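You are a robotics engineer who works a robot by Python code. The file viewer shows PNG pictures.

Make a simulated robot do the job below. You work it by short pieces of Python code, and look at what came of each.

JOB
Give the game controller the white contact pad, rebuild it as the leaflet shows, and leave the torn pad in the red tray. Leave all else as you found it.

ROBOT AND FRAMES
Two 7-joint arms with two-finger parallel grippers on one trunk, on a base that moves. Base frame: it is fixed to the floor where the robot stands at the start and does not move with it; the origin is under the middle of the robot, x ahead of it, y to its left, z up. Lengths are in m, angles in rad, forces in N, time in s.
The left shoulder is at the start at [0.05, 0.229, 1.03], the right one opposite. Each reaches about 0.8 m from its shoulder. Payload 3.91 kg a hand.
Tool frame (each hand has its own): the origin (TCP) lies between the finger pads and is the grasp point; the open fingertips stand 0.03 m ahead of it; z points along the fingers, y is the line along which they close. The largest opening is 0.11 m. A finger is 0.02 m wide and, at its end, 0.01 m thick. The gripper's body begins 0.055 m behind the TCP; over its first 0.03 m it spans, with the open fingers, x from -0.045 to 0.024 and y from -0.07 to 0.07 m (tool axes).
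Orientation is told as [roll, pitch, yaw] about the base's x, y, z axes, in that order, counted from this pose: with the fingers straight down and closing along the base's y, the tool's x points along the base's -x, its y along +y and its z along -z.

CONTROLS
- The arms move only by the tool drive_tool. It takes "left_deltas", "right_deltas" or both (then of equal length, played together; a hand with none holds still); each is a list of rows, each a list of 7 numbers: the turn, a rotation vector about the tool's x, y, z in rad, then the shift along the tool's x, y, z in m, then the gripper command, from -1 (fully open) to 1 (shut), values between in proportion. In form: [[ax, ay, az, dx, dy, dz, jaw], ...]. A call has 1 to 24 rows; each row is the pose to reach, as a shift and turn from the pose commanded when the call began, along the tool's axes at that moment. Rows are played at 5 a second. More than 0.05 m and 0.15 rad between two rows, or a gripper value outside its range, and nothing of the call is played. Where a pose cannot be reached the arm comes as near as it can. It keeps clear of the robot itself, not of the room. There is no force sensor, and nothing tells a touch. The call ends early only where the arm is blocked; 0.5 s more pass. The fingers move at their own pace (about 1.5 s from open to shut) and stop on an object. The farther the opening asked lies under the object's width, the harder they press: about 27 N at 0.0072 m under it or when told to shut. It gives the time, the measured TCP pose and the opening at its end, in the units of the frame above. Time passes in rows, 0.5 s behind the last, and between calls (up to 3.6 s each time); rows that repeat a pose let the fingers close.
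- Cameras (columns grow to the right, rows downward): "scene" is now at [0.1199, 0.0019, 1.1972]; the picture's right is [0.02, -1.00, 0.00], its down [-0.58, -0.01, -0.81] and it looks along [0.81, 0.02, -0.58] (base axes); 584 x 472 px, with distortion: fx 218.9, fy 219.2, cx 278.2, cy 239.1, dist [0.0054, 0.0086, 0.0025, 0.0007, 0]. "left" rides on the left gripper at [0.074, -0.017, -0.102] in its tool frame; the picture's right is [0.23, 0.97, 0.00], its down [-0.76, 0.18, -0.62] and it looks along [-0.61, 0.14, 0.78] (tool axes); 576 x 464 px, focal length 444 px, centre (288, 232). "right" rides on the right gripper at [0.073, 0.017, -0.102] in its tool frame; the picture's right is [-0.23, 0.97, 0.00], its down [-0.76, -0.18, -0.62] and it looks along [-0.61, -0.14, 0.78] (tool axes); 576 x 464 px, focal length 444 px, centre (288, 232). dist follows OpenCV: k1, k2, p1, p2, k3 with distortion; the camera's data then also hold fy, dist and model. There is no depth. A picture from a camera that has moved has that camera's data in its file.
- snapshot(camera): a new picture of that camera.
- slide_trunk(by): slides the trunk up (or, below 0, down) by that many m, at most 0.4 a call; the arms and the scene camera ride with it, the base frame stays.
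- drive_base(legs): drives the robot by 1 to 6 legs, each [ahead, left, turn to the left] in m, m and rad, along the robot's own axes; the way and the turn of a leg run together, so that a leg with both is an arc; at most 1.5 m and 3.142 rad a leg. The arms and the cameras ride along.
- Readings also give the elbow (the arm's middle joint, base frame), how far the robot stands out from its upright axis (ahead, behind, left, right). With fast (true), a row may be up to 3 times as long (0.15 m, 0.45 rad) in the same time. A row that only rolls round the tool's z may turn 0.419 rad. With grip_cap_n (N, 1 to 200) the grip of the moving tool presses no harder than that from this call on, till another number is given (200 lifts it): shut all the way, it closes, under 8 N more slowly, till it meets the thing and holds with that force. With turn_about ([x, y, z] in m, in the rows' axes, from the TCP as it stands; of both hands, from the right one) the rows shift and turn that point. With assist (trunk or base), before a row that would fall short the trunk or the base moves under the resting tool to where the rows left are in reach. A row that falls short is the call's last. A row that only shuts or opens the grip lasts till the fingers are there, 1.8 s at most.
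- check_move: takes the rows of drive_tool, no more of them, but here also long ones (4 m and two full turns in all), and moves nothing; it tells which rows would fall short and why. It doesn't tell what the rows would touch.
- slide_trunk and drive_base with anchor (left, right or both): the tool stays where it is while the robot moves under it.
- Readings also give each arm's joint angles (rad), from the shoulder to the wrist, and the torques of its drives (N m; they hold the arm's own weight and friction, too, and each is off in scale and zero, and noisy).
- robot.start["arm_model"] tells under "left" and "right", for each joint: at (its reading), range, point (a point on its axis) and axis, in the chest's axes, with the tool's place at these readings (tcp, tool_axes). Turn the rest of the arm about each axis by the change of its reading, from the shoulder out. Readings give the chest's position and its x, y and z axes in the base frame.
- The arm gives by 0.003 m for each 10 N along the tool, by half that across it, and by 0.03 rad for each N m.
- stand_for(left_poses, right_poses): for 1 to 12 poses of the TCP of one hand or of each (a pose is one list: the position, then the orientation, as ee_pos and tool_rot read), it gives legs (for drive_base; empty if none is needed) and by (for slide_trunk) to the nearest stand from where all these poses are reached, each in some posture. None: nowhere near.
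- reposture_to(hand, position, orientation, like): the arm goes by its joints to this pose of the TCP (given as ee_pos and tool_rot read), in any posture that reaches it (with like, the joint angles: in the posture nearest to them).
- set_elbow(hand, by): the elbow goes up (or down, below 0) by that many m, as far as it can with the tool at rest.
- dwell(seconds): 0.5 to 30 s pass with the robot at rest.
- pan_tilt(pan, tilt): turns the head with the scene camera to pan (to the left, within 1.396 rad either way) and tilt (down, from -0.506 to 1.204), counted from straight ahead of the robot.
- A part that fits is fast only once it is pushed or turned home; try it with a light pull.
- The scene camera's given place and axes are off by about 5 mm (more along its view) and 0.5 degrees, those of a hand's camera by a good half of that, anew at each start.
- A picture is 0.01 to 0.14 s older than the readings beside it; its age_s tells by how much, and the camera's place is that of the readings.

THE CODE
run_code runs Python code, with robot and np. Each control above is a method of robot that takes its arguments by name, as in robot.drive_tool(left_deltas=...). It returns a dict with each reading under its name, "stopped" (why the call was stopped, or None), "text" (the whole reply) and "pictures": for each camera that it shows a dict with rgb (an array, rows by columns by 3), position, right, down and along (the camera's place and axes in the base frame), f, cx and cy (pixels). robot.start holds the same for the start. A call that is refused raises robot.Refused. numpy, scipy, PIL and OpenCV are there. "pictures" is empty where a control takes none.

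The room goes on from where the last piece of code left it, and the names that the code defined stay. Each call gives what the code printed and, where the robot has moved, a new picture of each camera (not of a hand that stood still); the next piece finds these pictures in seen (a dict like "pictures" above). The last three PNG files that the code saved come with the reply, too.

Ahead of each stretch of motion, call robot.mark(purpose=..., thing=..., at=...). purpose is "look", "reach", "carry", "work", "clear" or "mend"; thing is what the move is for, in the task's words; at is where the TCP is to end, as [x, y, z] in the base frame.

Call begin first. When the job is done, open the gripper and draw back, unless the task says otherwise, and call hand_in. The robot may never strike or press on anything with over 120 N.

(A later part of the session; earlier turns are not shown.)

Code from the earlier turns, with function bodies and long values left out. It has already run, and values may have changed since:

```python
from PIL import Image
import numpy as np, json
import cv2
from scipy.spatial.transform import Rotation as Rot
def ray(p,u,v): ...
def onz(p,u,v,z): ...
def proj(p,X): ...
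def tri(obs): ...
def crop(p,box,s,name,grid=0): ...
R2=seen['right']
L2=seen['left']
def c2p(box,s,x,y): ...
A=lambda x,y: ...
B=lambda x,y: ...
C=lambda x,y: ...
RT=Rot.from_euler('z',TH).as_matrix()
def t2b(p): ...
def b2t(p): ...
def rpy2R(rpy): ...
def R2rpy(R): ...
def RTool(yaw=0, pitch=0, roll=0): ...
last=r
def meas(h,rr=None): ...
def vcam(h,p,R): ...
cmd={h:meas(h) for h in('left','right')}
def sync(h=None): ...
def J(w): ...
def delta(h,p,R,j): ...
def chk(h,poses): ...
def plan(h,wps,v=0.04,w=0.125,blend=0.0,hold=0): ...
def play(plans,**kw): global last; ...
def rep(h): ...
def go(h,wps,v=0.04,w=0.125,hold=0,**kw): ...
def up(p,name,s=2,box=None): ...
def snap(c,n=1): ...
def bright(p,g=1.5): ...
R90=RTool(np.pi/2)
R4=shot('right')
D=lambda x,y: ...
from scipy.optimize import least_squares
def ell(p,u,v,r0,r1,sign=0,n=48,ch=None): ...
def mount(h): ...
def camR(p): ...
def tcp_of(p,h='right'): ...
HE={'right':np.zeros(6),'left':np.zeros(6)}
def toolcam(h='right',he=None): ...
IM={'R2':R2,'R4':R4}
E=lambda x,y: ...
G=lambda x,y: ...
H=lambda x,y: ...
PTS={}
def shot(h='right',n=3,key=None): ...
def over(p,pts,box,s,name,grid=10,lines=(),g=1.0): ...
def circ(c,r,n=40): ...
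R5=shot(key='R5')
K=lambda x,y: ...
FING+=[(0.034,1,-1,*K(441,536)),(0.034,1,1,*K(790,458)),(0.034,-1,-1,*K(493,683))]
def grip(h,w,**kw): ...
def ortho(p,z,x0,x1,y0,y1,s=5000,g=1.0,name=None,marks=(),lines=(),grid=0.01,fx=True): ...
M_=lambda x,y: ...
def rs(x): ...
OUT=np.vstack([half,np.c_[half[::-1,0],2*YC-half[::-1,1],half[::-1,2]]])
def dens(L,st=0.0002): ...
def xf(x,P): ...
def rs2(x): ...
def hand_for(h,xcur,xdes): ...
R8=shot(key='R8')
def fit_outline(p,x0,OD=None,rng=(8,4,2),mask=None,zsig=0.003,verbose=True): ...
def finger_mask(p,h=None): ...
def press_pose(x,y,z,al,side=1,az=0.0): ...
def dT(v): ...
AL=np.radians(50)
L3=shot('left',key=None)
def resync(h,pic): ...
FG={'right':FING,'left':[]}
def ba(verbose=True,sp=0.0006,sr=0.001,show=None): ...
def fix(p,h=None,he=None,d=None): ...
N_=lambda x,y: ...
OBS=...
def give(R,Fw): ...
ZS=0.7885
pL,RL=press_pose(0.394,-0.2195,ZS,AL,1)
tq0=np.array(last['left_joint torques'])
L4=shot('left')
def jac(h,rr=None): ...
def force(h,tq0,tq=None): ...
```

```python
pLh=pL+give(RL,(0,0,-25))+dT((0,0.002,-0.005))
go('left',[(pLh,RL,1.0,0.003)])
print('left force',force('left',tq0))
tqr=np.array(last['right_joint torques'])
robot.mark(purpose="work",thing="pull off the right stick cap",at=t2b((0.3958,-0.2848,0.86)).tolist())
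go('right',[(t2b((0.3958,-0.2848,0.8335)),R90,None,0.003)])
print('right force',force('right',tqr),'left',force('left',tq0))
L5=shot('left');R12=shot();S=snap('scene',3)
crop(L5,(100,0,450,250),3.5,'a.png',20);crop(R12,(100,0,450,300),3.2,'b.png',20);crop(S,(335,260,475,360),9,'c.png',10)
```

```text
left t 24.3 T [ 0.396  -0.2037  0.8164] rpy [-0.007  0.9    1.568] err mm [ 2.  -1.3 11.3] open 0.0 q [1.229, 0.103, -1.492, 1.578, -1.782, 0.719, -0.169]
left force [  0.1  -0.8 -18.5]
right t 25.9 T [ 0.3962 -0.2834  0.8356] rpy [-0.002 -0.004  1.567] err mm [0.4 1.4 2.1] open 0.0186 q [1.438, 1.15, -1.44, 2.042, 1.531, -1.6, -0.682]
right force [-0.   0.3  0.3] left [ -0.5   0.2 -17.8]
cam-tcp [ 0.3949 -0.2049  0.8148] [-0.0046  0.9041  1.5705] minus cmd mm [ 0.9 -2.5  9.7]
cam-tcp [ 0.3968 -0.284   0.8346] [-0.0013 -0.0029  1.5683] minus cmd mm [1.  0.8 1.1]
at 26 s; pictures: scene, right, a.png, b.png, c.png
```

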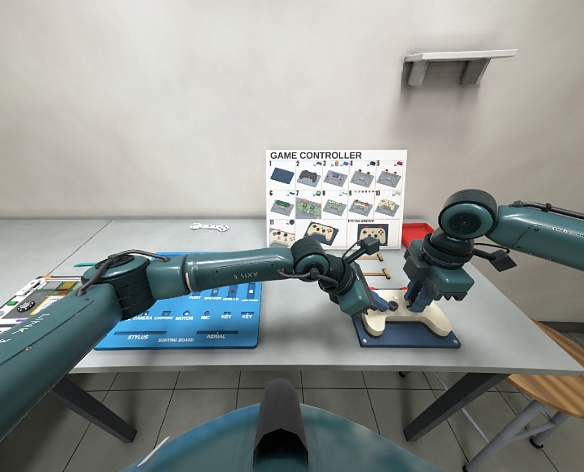

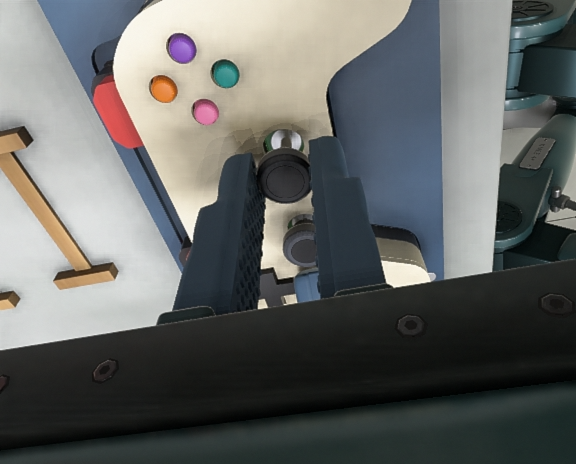

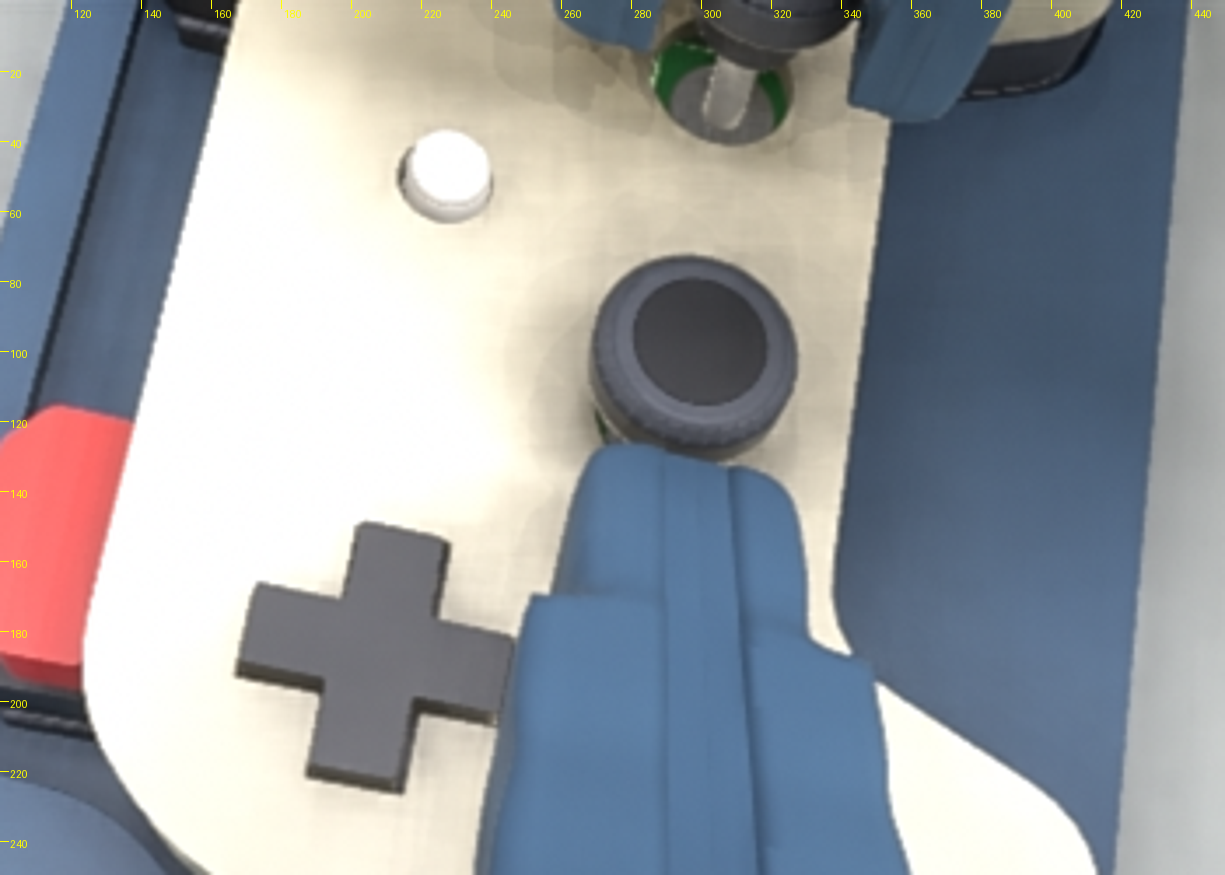

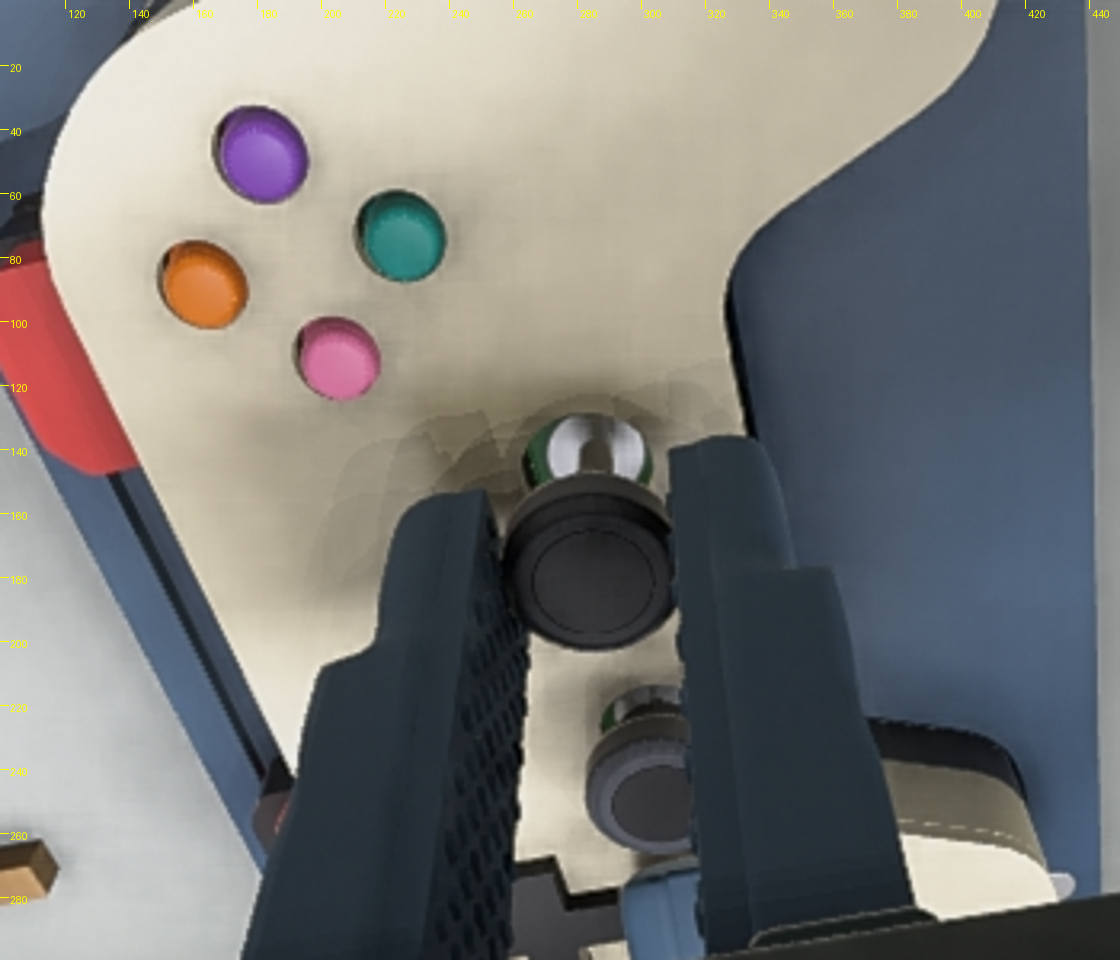

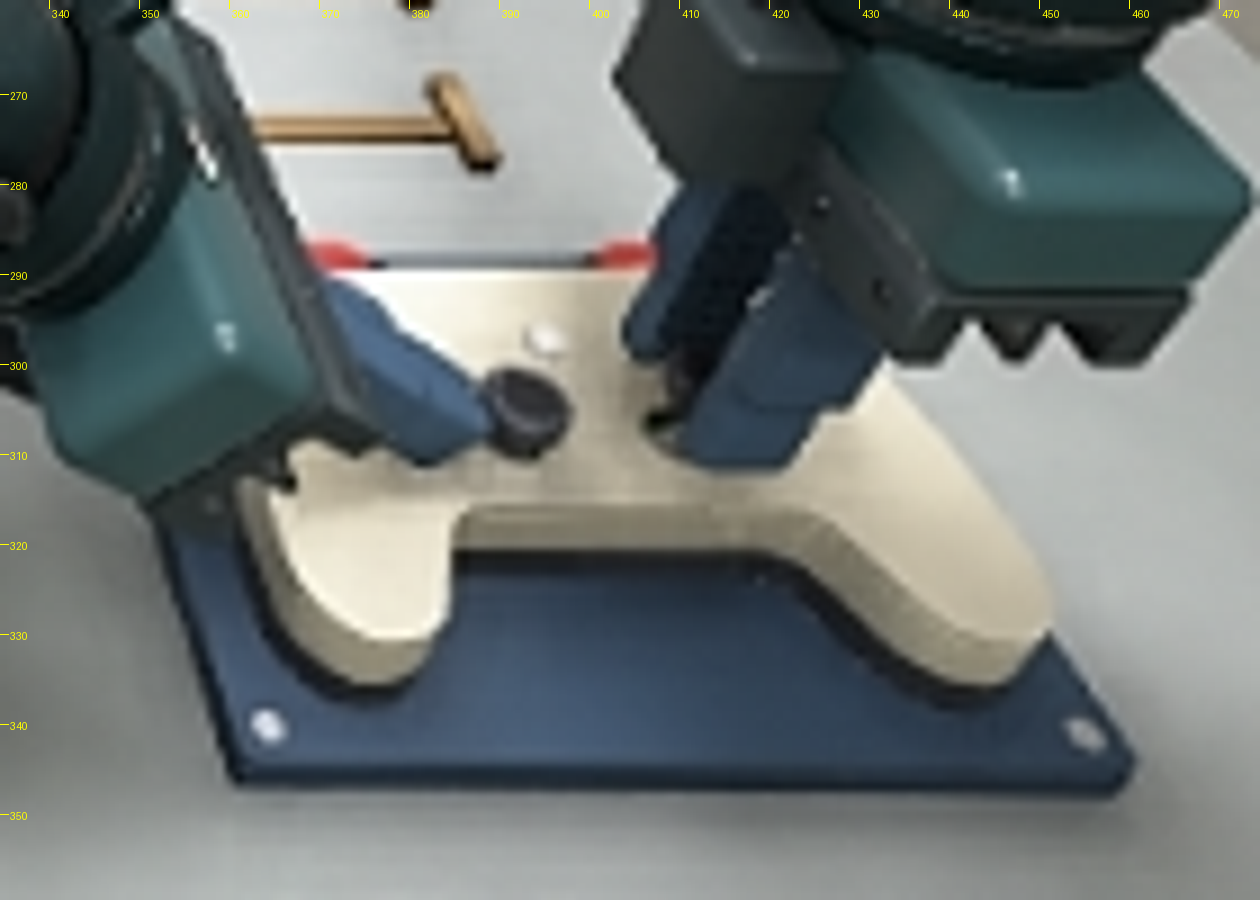

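```python
IM['R12']=R12
cx_=b2t(fix(R12)['position']);pt=(b2t(tcp_of(R12)[0])+b2t(R12['rd'][0]))/2;print(pt)
cz=pt[2]-0.0195
over(L5,[],(265,0,345,50),14,'a.png',5,lines=[circ((0.3965,-0.2845,cz-d),0.005) for d in(0.014,0.018)]+[circ((0.3965,-0.2845,cz-0.008),0.01),circ((0.3965,-0.2845,ZS),0.0075)],g=1.4)
def tile(items,name,s=8,half=(45,30),g=1.2,cols=2):
    ims=[]
    for p,(u,v) in items:
        box=(int(u-half[0]),int(v-half[1]),int(u+half[0]),int(v+half[1]));crop(bright(p,g),box,s,'t.jpg',10);ims.append(Image.open('t.jpg').copy());print(box)
    w,h=ims[0].size;W=Image.new('RGB',(w*min(cols,len(ims)),h*((len(ims)+cols-1)//cols)))
    for i,m in enumerate(ims): W.paste(m,(w*(i%cols),h*(i//cols)))
    W.save(name)
tile([(R2,(250,232)),(R4,(110,195)),(R5,(80,288)),(R8,(77,253))],'b.png')
```

```text
[ 0.3965 -0.2837  0.8351]
(205, 202, 295, 262)
(65, 165, 155, 225)
(35, 258, 125, 318)
(32, 223, 122, 283)
at 26 s; pictures: a.png, b.png
```

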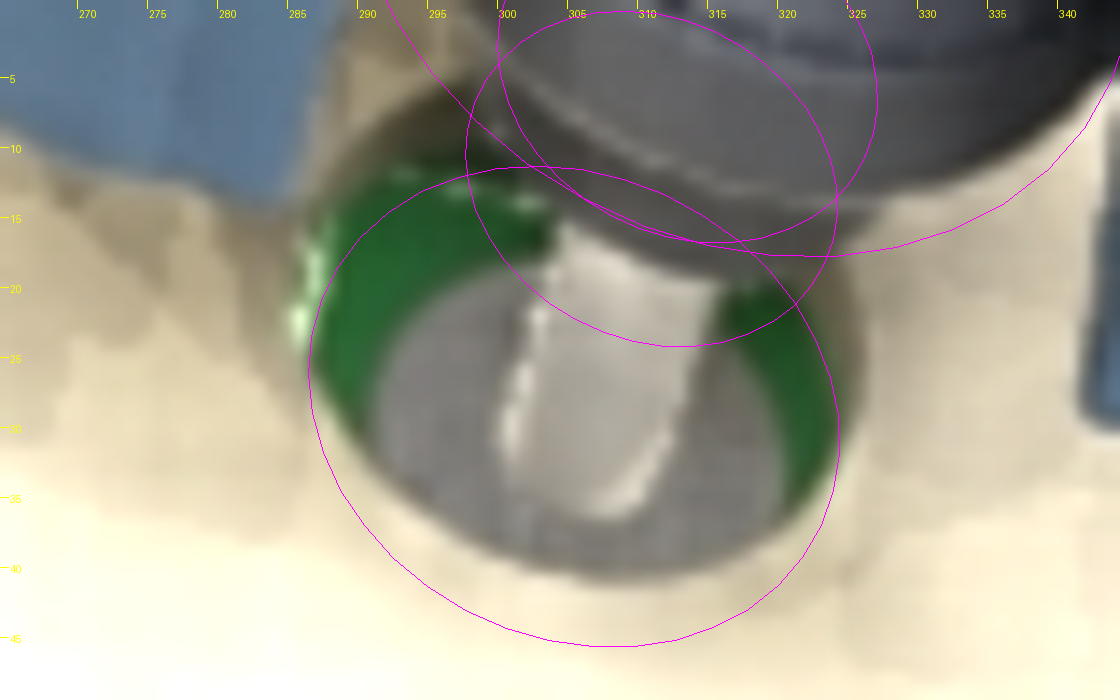

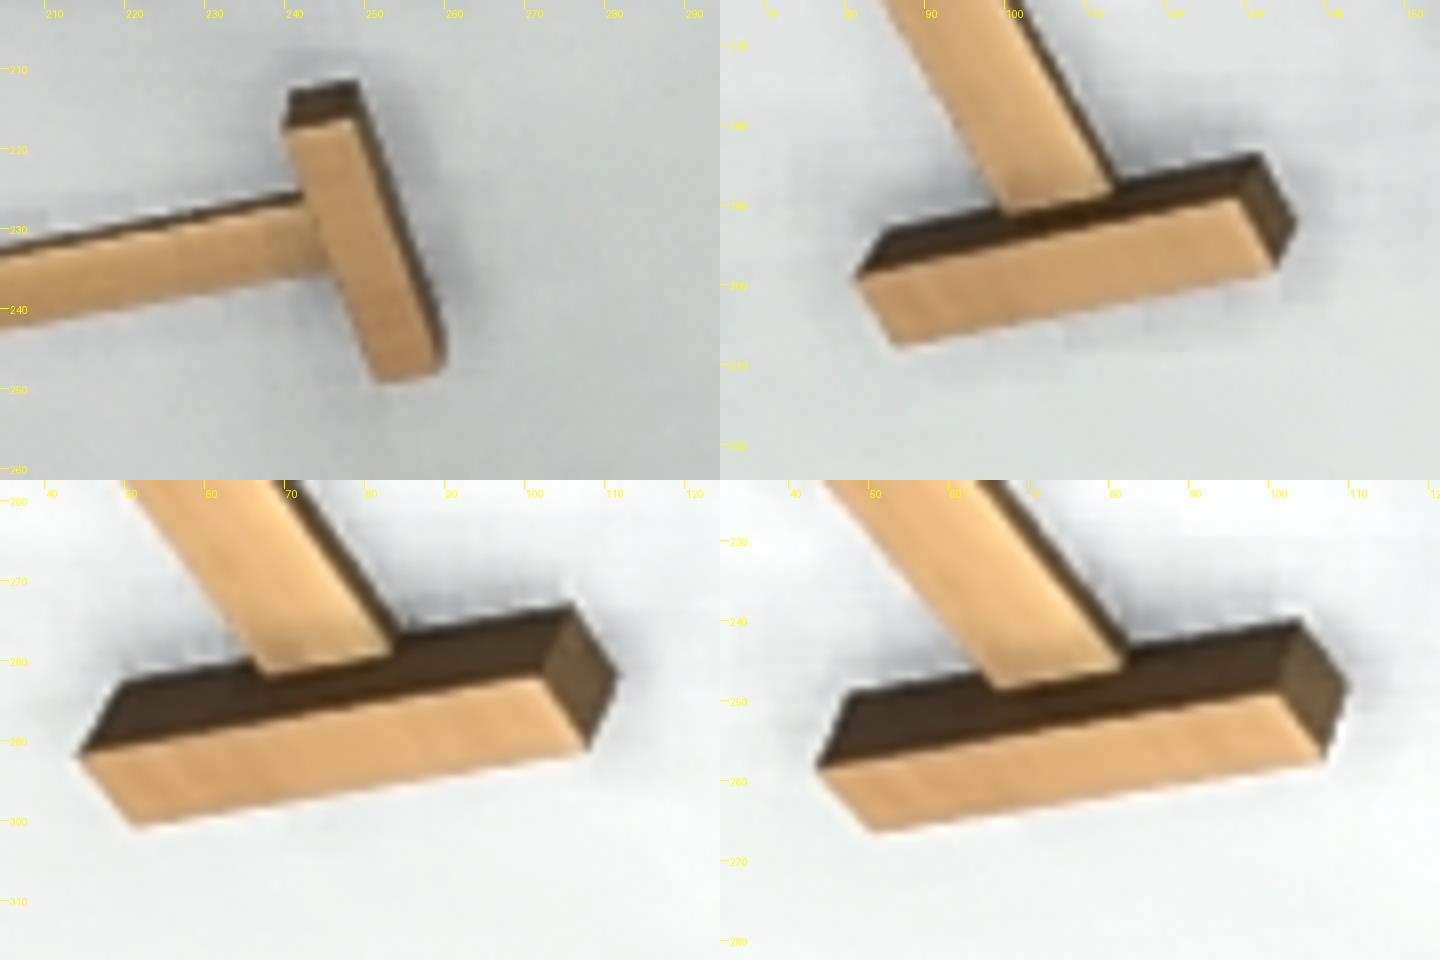

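```python
def T_(box,i,x,y,s=8,w=720,h=480,cols=2): return c2p(box,s,x-w*(i%cols),y-h*(i//cols))
bx=[(205,202),(65,165),(35,258),(32,223)];nm=['R2','R4','R5','R8']
OBS[:]=[o for o in OBS if o[1]!='restA']
for n,q in {'rFRb':[(290,91),(1258,152),(572,603),(1299,618)],'rFLb':[(357,80),(1298,222),(619,677),(1349,686)],'rFRt':[(284,130),(1238,198),(540,678),(1276,693)],
 'rFLt':[(352,119),(1276,269),(586,749),(1325,759)],'rBRt':[(375,385),(855,276),(79,754),(817,770)],'rBLt':[(442,373),(895,349),(135,830),(873,834)]}.items():
    for i,xy in enumerate(q): OBS.append((nm[i],n,*T_(bx[i],i,*xy),0.35))
ba()
```

```text
heR [ 6.1  2.2 -6.3 -0.7  0.2  1. ] [0.6 0.5 1.  2.5 3.  2.2] heL [-2.6 -0.8 -0.6  0.6 -0.7 -5.7] [0.7 0.8 1.  4.2 4.7 2.8] finger [-0.35  1.06 -0.57] cost 14.9
  capL [ 0.3961 -0.2454  0.8051] [0.3 0.5 0.8]
  capR [ 0.3959 -0.2854  0.805 ] [0.4 0.5 0.8]
  dotBL [ 0.4648 -0.1754  0.7658] [0.9 0.7 2.3]
  dotFL [ 0.3396 -0.1754  0.7646] [0.6 0.7 1.3]
  dpA [ 0.4244 -0.2255  0.7924] [0.4 0.5 0.9]
  dpB [ 0.4326 -0.2172  0.7927] [0.5 0.6 1. ]
  dpC [ 0.4325 -0.2088  0.792 ] [0.5 0.6 1. ]
  dpD [ 0.4243 -0.2003  0.7917] [0.5 0.6 1. ]
  orange [ 0.4308 -0.3172  0.7914] [0.5 0.5 1.1]
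  pink [ 0.4198 -0.3059  0.7918] [0.5 0.5 1. ]
  purple [ 0.4194 -0.3283  0.7917] [0.5 0.5 1.1]
  rBLt [ 0.5521 -0.2083  0.7583] [0.8 0.6 1.1]
  rBRt [ 0.5518 -0.216   0.7582] [0.8 0.6 1.1]
  rFLb [ 0.5165 -0.2083  0.7508] [0.6 0.6 1.1]
  rFLt [ 0.5166 -0.2083  0.7579] [0.6 0.6 1. ]
  rFRb [ 0.5167 -0.2156  0.7505] [0.6 0.6 1.1]
  rFRt [ 0.5165 -0.2156  0.7579] [0.6 0.6 1. ]
  teal [ 0.4084 -0.317   0.7915] [0.5 0.5 1. ]
  white [ 0.423  -0.2653  0.792 ] [0.4 0.5 0.9]
bad [] fing max 1.4
at 26 s; pictures: none, as the robot has not moved
```

```python
def P(x,y,z): return t2b((x,y,z))
robot.mark(purpose="carry",thing="right stick cap",at=P(0.365,-0.435,0.7845).tolist())
go('right',[(P(0.3958,-0.2848,0.848),R90,None,0.012),(P(0.385,-0.33,0.85),R90,None),(P(0.365,-0.425,0.825),R90,None),(P(0.365,-0.435,0.792),R90,None,0.02)],v=0.035)
tqr=np.array(last['right_joint torques']);Ra=shot()
go('right',[(P(0.365,-0.435,0.7848),R90,None,0.003)])
print(force('right',tqr));Rb=shot()
tile([(Ra,(285,165)),(Rb,(285,165))],'a.png',7,(50,55),1.0)
```

```text
right t 28.1 T [ 0.3658 -0.4349  0.793 ] rpy [-0.002 -0.004  1.567] err mm [0.8 0.1 1. ] open 0.0186 q [1.299, 1.51, -1.447, 1.925, 1.508, -1.436, -1.15]
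cam-tcp [ 0.3645 -0.4339  0.7924] [-0.0031 -0.0034  1.5664] minus cmd mm [-0.5  1.1  0.4]
right t 29.1 T [ 0.3646 -0.4337  0.7843] rpy [-0.002 -0.004  1.567] err mm [-0.4  1.3 -0.5] open 0.0186 q [1.286, 1.506, -1.456, 1.923, 1.499, -1.417, -1.148]
[-0.2 -0.  -0.4]
cam-tcp [ 0.364  -0.4338  0.7839] [-0.0014 -0.0041  1.5675] minus cmd mm [-1.   1.2 -0.9]
(235, 110, 335, 220)
(235, 110, 335, 220)
at 29 s; pictures: scene, right, a.png
```

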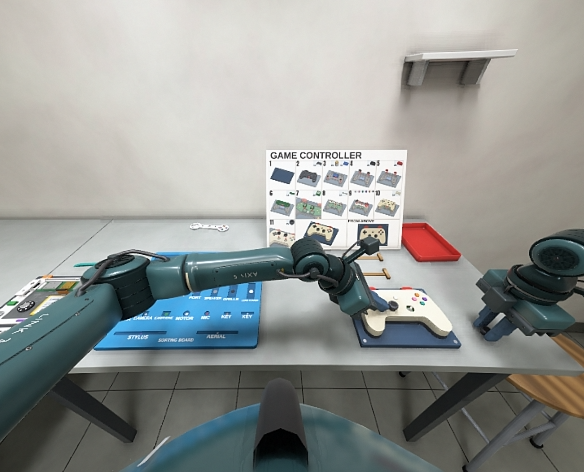

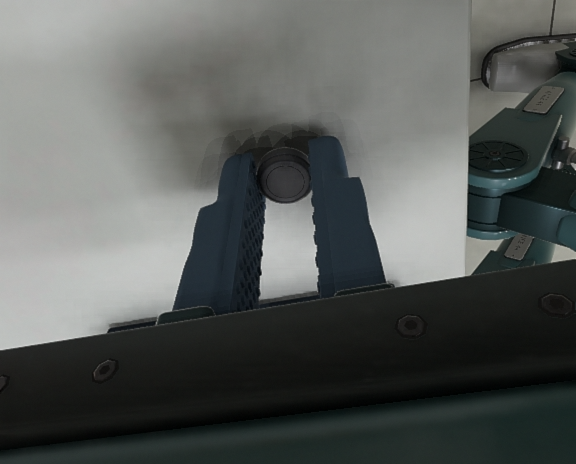

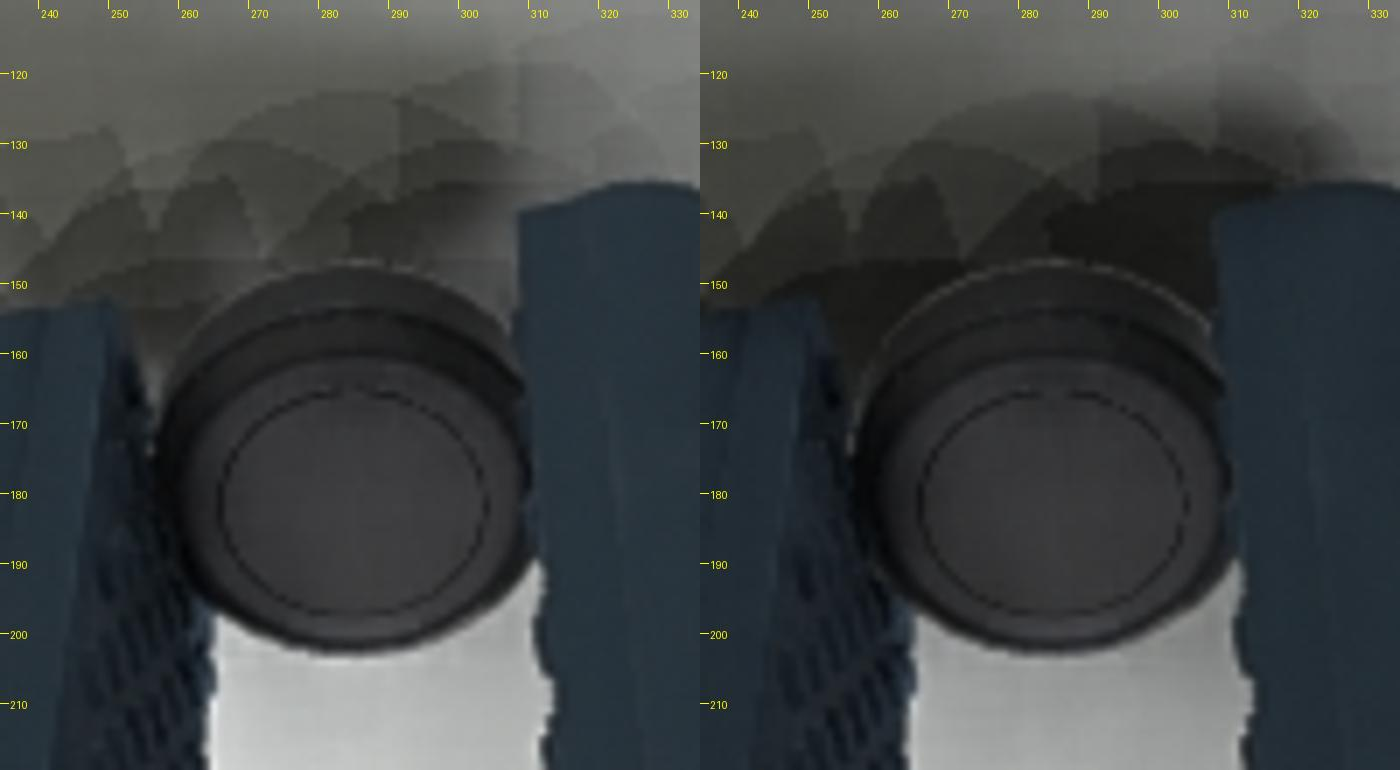

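```python
def tq(h,n=6): return np.mean([robot.snapshot(camera='scene')[h+'_joint torques'] for i in range(n)],0)
t1=tq('right');print(t1,force('right',tqr,t1))
go('right',[(P(0.365,-0.435,0.7833),R90,None,0.003)])
t2=tq('right');print(t2,force('right',t1,t2));Rc_=shot()
S=snap('scene',3);crop(S,(455,295,535,355),12,'b.png',10)
tile([(Rb,(285,165)),(Rc_,(285,165))],'a.png',7,(50,55),1.0)
```

```text
Traceback (most recent call last):
  File "code32", line 3, in <module>
    t1=tq('right');print(t1,force('right',tqr,t1))
  File "code32", line 2, in tq
    def tq(h,n=6): return np.mean([robot.snapshot(camera='scene')[h+'_joint torques'] for i in range(n)],0)
                                   ~~~~~~~~~~~~~~~~~~~~~~~~~~~~~~^^^^^^^^^^^^^^^^^^^^
KeyError: 'right_joint torques'
at 29 s; pictures: none, as the robot has not moved
```

```python
t1=np.array(last['right_joint torques'])
go('right',[(P(0.365,-0.435,0.7833),R90,None,0.003)])
t2=np.array(last['right_joint torques']);print(tqr,t1,t2,force('right',(t1+tqr)/2,t2));Rc_=shot()
S=snap('scene',3);crop(S,(455,295,535,355),12,'b.png',10)
tile([(Rb,(285,165)),(Rc_,(285,165))],'a.png',7,(50,55),1.0)
```

```text
right t 29.7 T [ 0.365  -0.4342  0.7845] rpy [-0.002 -0.004  1.567] err mm [-0.   0.8  1.2] open 0.0186 q [1.283, 1.504, -1.456, 1.92, 1.497, -1.414, -1.15]
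[ 6.47  3.38  5.16 -1.2  -0.06  0.01  0.21] [ 6.08  4.06  5.07 -0.73 -0.04  0.09  0.2 ] [ 5.78  3.16  4.96 -1.4  -0.05  0.11  0.22] [ 0.5  0.1 -1.7]
cam-tcp [ 0.3647 -0.4349  0.7837] [-0.0022 -0.0034  1.5671] minus cmd mm [-0.3  0.1  0.4]
(235, 110, 335, 220)
(235, 110, 335, 220)
at 30 s; pictures: scene, b.png, a.png
```

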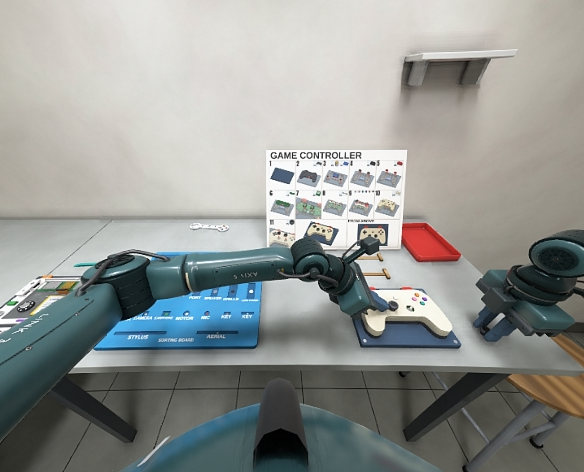

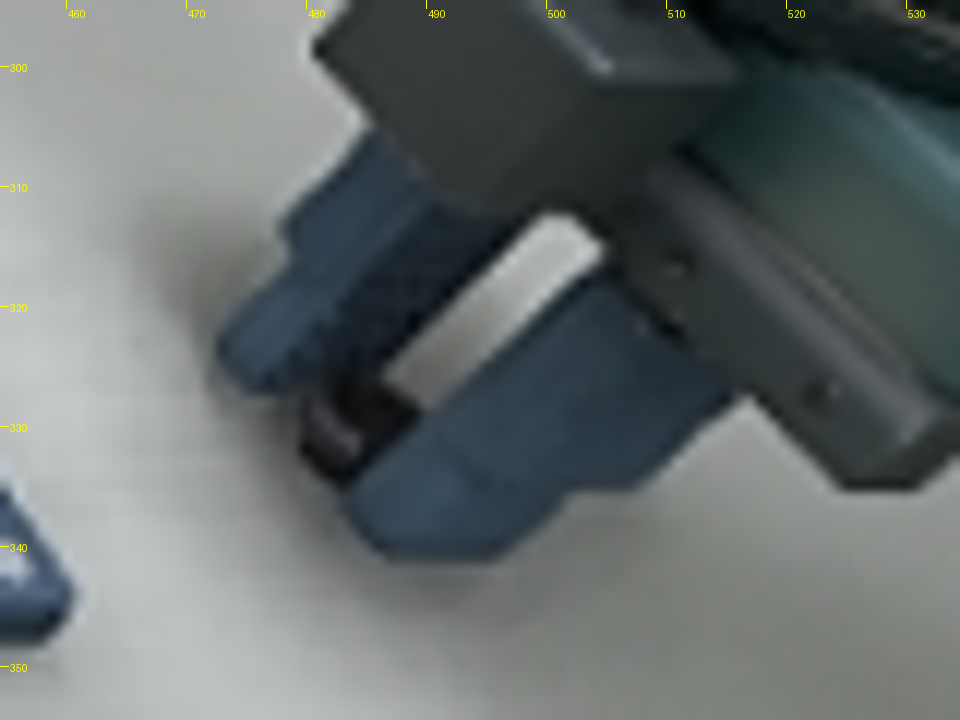

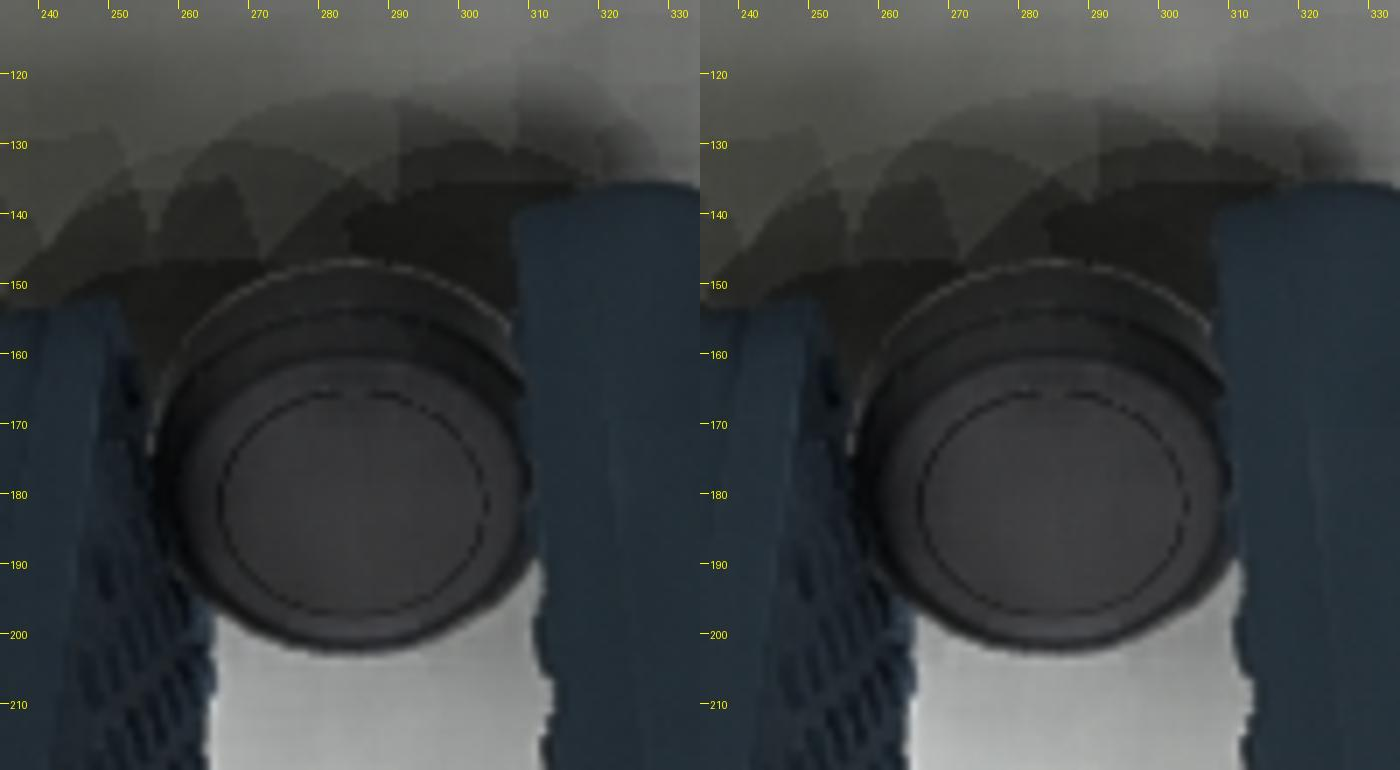

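```python
def edge_col(p,rows,u0,u1):
    im=p['rgb'].astype(float).sum(2);out=[]
    for v in rows:
        g=np.abs(np.diff(im[v,u0:u1]));i=g.argmax();w=g[max(i-1,0):i+2];out.append(u0+0.5+np.average(np.arange(max(i-1,0),max(i-1,0)+len(w)),weights=w))
    return np.array(out)
rows=np.arange(125,175)
for p in(Ra,Rb,Rc_):
    e=edge_col(p,rows,450,474);c=fix(p)
    print(np.median(e).round(2),e.std().round(2),[b2t(onz(c,np.median(e),150,z))[0].round(4) for z in(0.745,0.75,0.755)])
for p,rr,u0,u1 in((R4,np.arange(100,200),450,462),(L3,np.arange(145,155),440,456),(R5,np.arange(145,155),505,525)):
    e=edge_col(p,rr,u0,u1);c=fix(p)
    print(np.median(e).round(2),[b2t(onz(c,np.median(e),150,z)).round(4)[:2] for z in(0.745,0.75,0.755)])
```

```text
462.66 2.57 [np.float64(0.2983), np.float64(0.2998), np.float64(0.3013)]
467.91 0.88 [np.float64(0.298), np.float64(0.2996), np.float64(0.3012)]
469.81 0.52 [np.float64(0.2979), np.float64(0.2995), np.float64(0.3011)]
456.65 [array([ 0.2981, -0.1882]), array([ 0.2995, -0.1913]), array([ 0.301 , -0.1943])]
447.55 [array([ 0.297 , -0.2567]), array([ 0.2996, -0.2542]), array([ 0.3023, -0.2517])]
508.5 [array([ 0.2981, -0.2423]), array([ 0.3002, -0.2455]), array([ 0.3023, -0.2487])]
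at 30 s; pictures: none, as the robot has not moved
```

```python
go('right',[(P(0.365,-0.435,0.7818),R90,None,0.003)])
t3=np.array(last['right_joint torques']);print(t3,force('right',(t1+tqr)/2,t3));Rd=shot()
print(np.median(edge_col(Rd,rows,455,475)))
def shift(a,b,box):
    f=lambda p:cv2.cvtColor(p['rgb'][box[1]:box[3],box[0]:box[2]],cv2.COLOR_RGB2GRAY).astype(np.float32)
    W=np.eye(2,3,dtype=np.float32)
    cc,W=cv2.findTransformECC(f(a),f(b),W,cv2.MOTION_TRANSLATION,(3,100,1e-5),None,3);return W[:,2].round(2),round(cc,3)
for p in(Ra,Rb,Rc_,Rd): print(shift(Ra,p,(266,156,304,202)))
```

```text
right t 30.2 T [ 0.3652 -0.434   0.7844] rpy [-0.002 -0.003  1.567] err mm [0.2 1.  2.6] open 0.0186 q [1.283, 1.503, -1.456, 1.918, 1.497, -1.414, -1.15]
[ 4.55  2.46  4.15 -1.58 -0.09  0.46  0.13] [ 2.1  0.5 -6.3]
cam-tcp [ 0.365  -0.4346  0.7837] [-0.0019 -0.0022  1.5672] minus cmd mm [-0.   0.4  1.9]
470.7725741239892
(array([ 0., -0.], dtype=float32), 1.0)
(array([-0.09, -0.02], dtype=float32), 0.987)
(array([-0.17,  0.01], dtype=float32), 0.977)
(array([-0.2 ,  0.05], dtype=float32), 0.976)
at 30 s; pictures: scene
```

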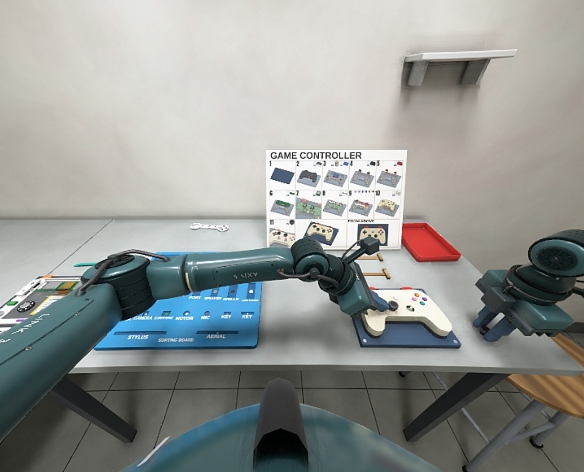

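```python
print(chk('right',[(P(0.365,-0.435,0.83),R90),(P(0.396,-0.26,0.85),R90),(P(0.396,-0.2485,0.85),R90),(P(0.396,-0.2485,0.8245),R90)]))
robot.mark(purpose="clear",thing="right stick cap",at=P(0.365,-0.435,0.82).tolist())
q=P(0.365,-0.435,0.7836)
play({'right':[(q,R90,1.0),(q,R90,J(0.031))]})
Re=shot()
robot.mark(purpose="reach",thing="left stick cap",at=P(0.396,-0.2485,0.8245).tolist())
go('right',[(P(0.365,-0.435,0.812),R90,None,0.02),(P(0.375,-0.39,0.845),R90,None),(P(0.396,-0.265,0.85),R90,None)],v=0.035)
Rf=shot()
tile([(Rd,(285,165)),(Re,(285,165))],'a.png',7,(50,55),1.0)
crop(Rf,(100,0,450,300),3.2,'b.png',20)
```

```text
every row is in reach
right t 30.9 T [ 0.3659 -0.4342  0.7834] rpy [-0.002 -0.003  1.567] err mm [ 0.9  0.8 -0.2] open 0.0304 q [1.281, 1.503, -1.456, 1.92, 1.496, -1.412, -1.148]
cam-tcp [ 0.3647 -0.4326  0.7822] [-0.0032 -0.0019  1.5677] minus cmd mm [-0.3  2.4 -1.4]
right t 33.0 T [ 0.3952 -0.2641  0.851 ] rpy [-0.002  0.002  1.567] err mm [-0.8  0.9  1. ] open 0.0304 q [1.452, 1.1, -1.405, 2.056, 1.552, -1.648, -0.618]
cam-tcp [ 0.395  -0.2653  0.8506] [-0.0027 -0.0009  1.5673] minus cmd mm [-1.  -0.3  0.6]
(235, 110, 335, 220)
(235, 110, 335, 220)
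at 33 s; pictures: scene, right, a.png, b.png
```

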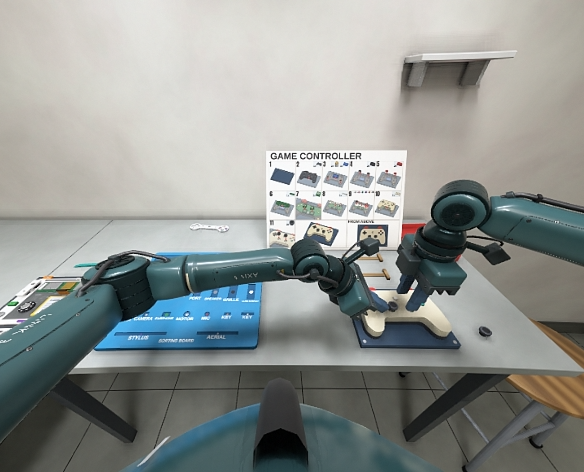

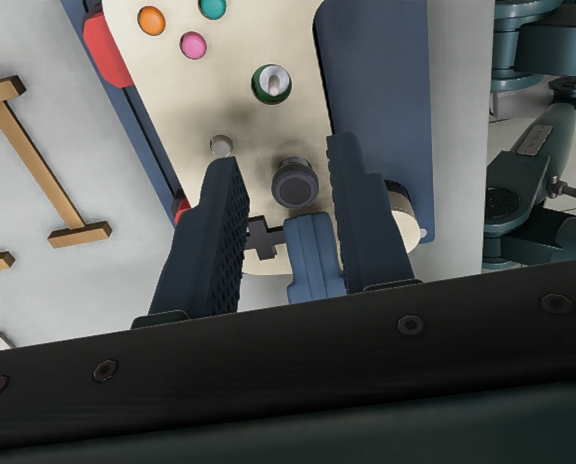

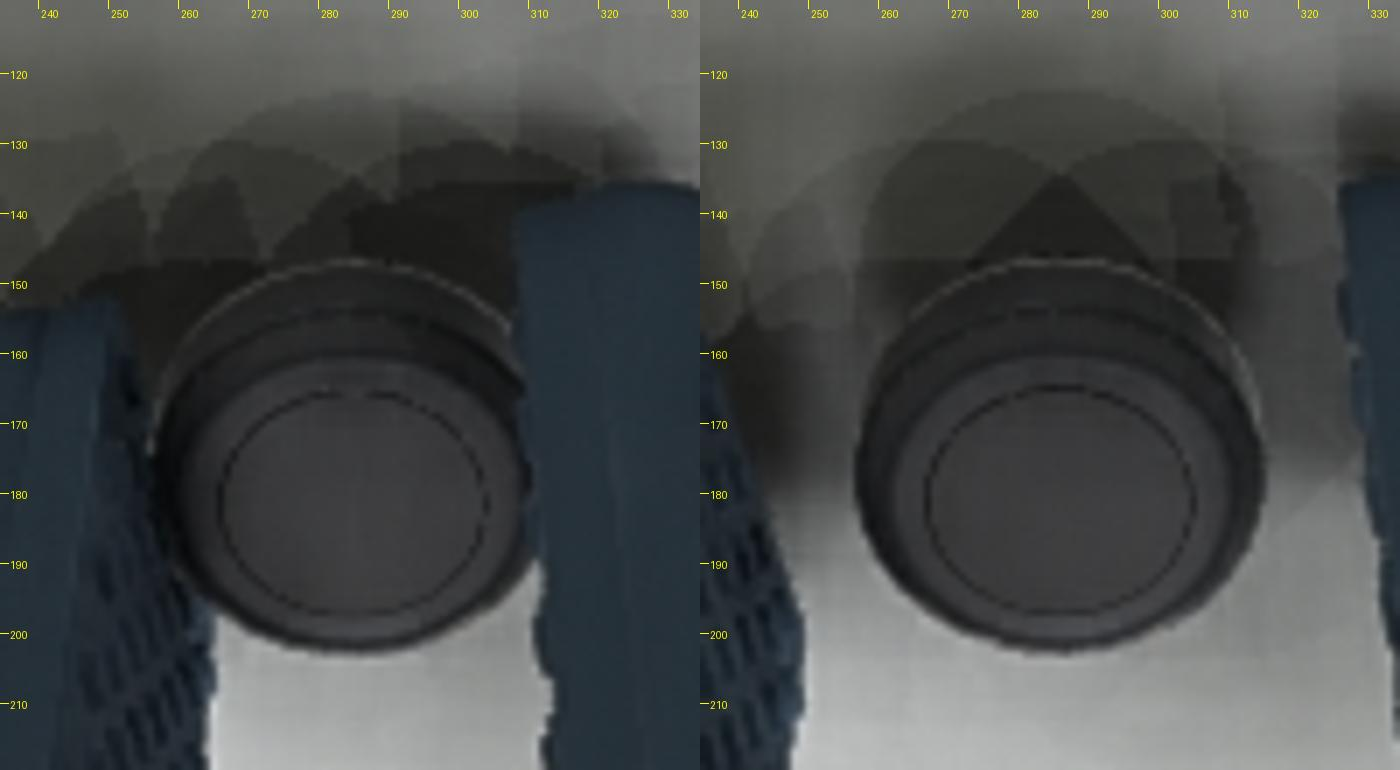

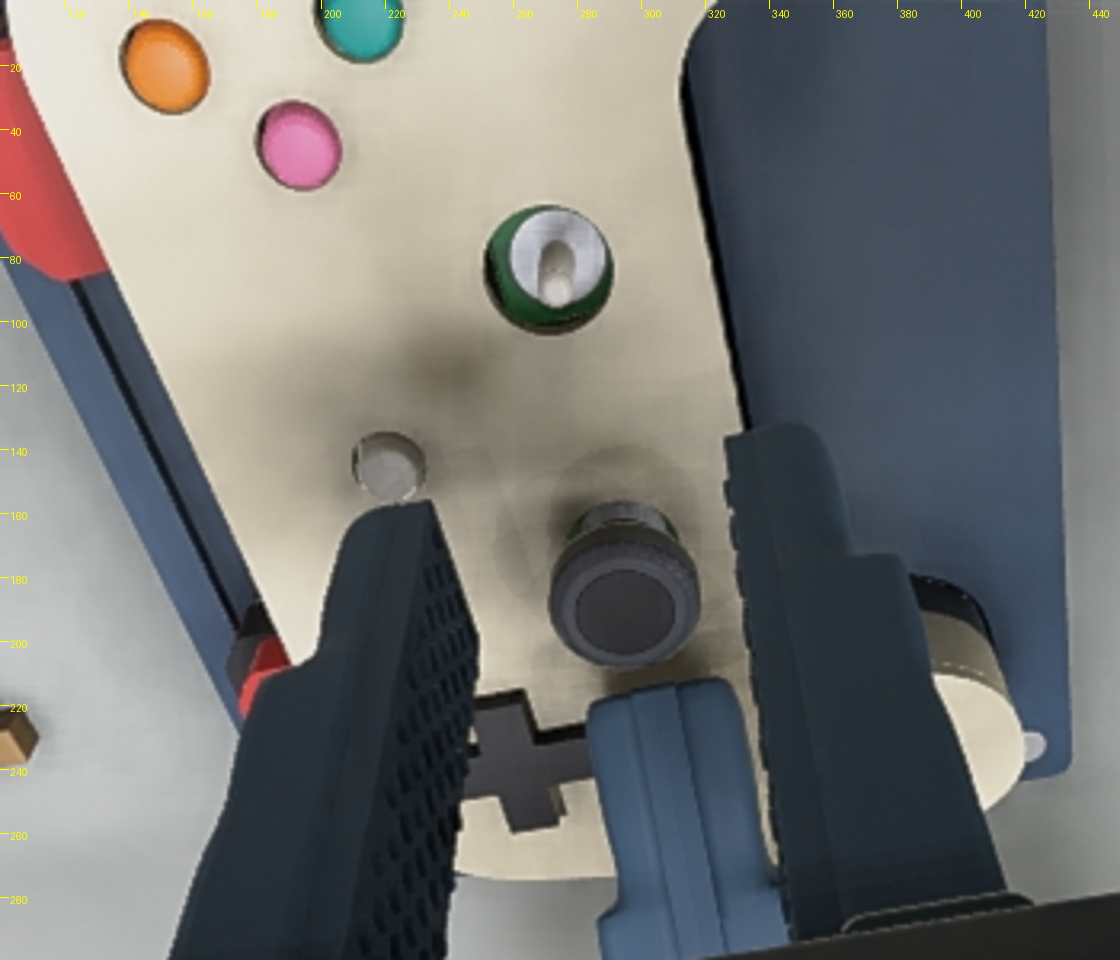

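```python
c=fix(Rf);e=ell(Rf,294.5,190.5,10,18,1);print(e,b2t(onz(c,*e[0],0.805)))
Q=lambda x,y:c2p((100,0),3.2,x,y)
for z in(0.792,0.794,0.796,0.798): print(b2t(onz(c,*Q(556,289),z)))
print('hole',b2t(onz(c,*Q(549,269),ZS)),'white',b2t(onz(c,*Q(391,470),0.792)),'pink',b2t(onz(c,*Q(301,148),0.792)))
go('right',[(P(0.396,-0.249,0.842),R90,None,0.015),(P(0.396,-0.249,0.8243),R90,None,0.01)])
Rg1=shot()
grip('right',0.0)
Rh=shot();Lh=shot('left')
tile([(Rg1,(285,185)),(Rh,(285,185))],'a.png',5,(70,70),1.2)
```

```text
((294.82, 190.91), (26.8, 31.5), 0.14) [ 0.3962 -0.2445  0.805 ]
[ 0.3958 -0.2831  0.792 ]
[ 0.3955 -0.2839  0.794 ]
[ 0.3953 -0.2846  0.796 ]
[ 0.395  -0.2853  0.798 ]
hole [ 0.3964 -0.2845  0.7885] white [ 0.4228 -0.2648  0.792 ] pink [ 0.4197 -0.3055  0.792 ]
right t 34.2 T [ 0.3954 -0.2495  0.8245] rpy [-0.002  0.     1.567] err mm [-0.6 -0.5  0.2] open 0.0304 q [1.4, 1.056, -1.431, 2.058, 1.494, -1.599, -0.576]
cam-tcp [ 0.3942 -0.2486  0.8246] [-0.0018 -0.0016  1.5682] minus cmd mm [-1.8  0.4  0.3]
right t 34.7 T [ 0.3958 -0.2492  0.8241] rpy [-0.004  0.     1.567] err mm [-0.2 -0.2 -0.2] open 0.0188 q [1.398, 1.054, -1.431, 2.056, 1.491, -1.599, -0.574]
cam-tcp [ 0.3945 -0.2483  0.8243] [-0.0031 -0.001   1.5681] minus cmd mm [-1.5  0.7  0. ]
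cam-tcp [ 0.3949 -0.2047  0.8149] [-0.0043  0.9035  1.5711] minus cmd mm [ 0.9 -2.3  9.8]
(215, 115, 355, 255)
(215, 115, 355, 255)
at 35 s; pictures: scene, right, a.png
```

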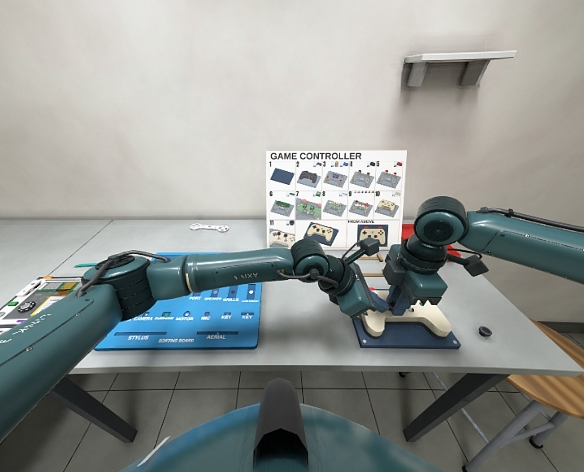

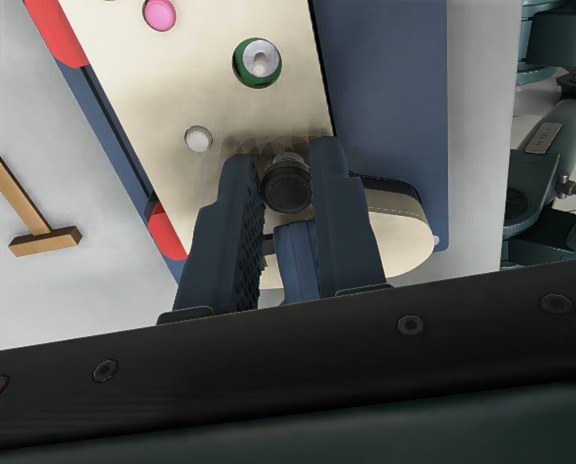

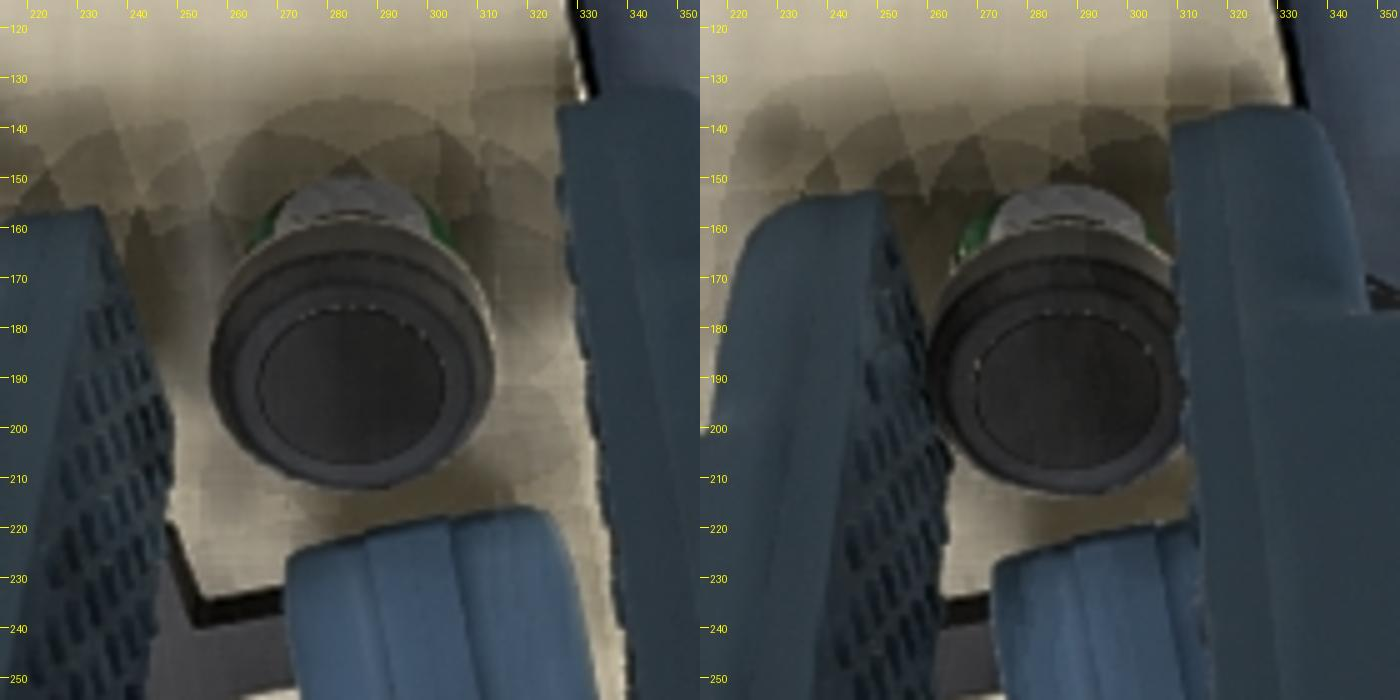

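```python
robot.mark(purpose="work",thing="pull off the left stick cap",at=P(0.396,-0.249,0.842).tolist())
go('right',[(P(0.396,-0.249,0.834),R90,None,0.003),(P(0.396,-0.249,0.842),R90,None,0.008)])
Ri=shot();Li=shot('left')
crop(Li,(100,0,450,250),3.5,'a.png',20)
```

```text
right t 36.3 T [ 0.3965 -0.2479  0.8427] rpy [-0.004  0.     1.567] err mm [0.5 1.1 0.7] open 0.0188 q [1.428, 1.054, -1.405, 2.058, 1.527, -1.637, -0.572]
cam-tcp [ 0.3954 -0.2492  0.8427] [-0.003  -0.0007  1.5675] minus cmd mm [-0.6 -0.2  0.7]
cam-tcp [ 0.3949 -0.2047  0.8149] [-0.0042  0.9034  1.5712] minus cmd mm [ 0.9 -2.3  9.8]
at 36 s; pictures: scene, right, a.png
```

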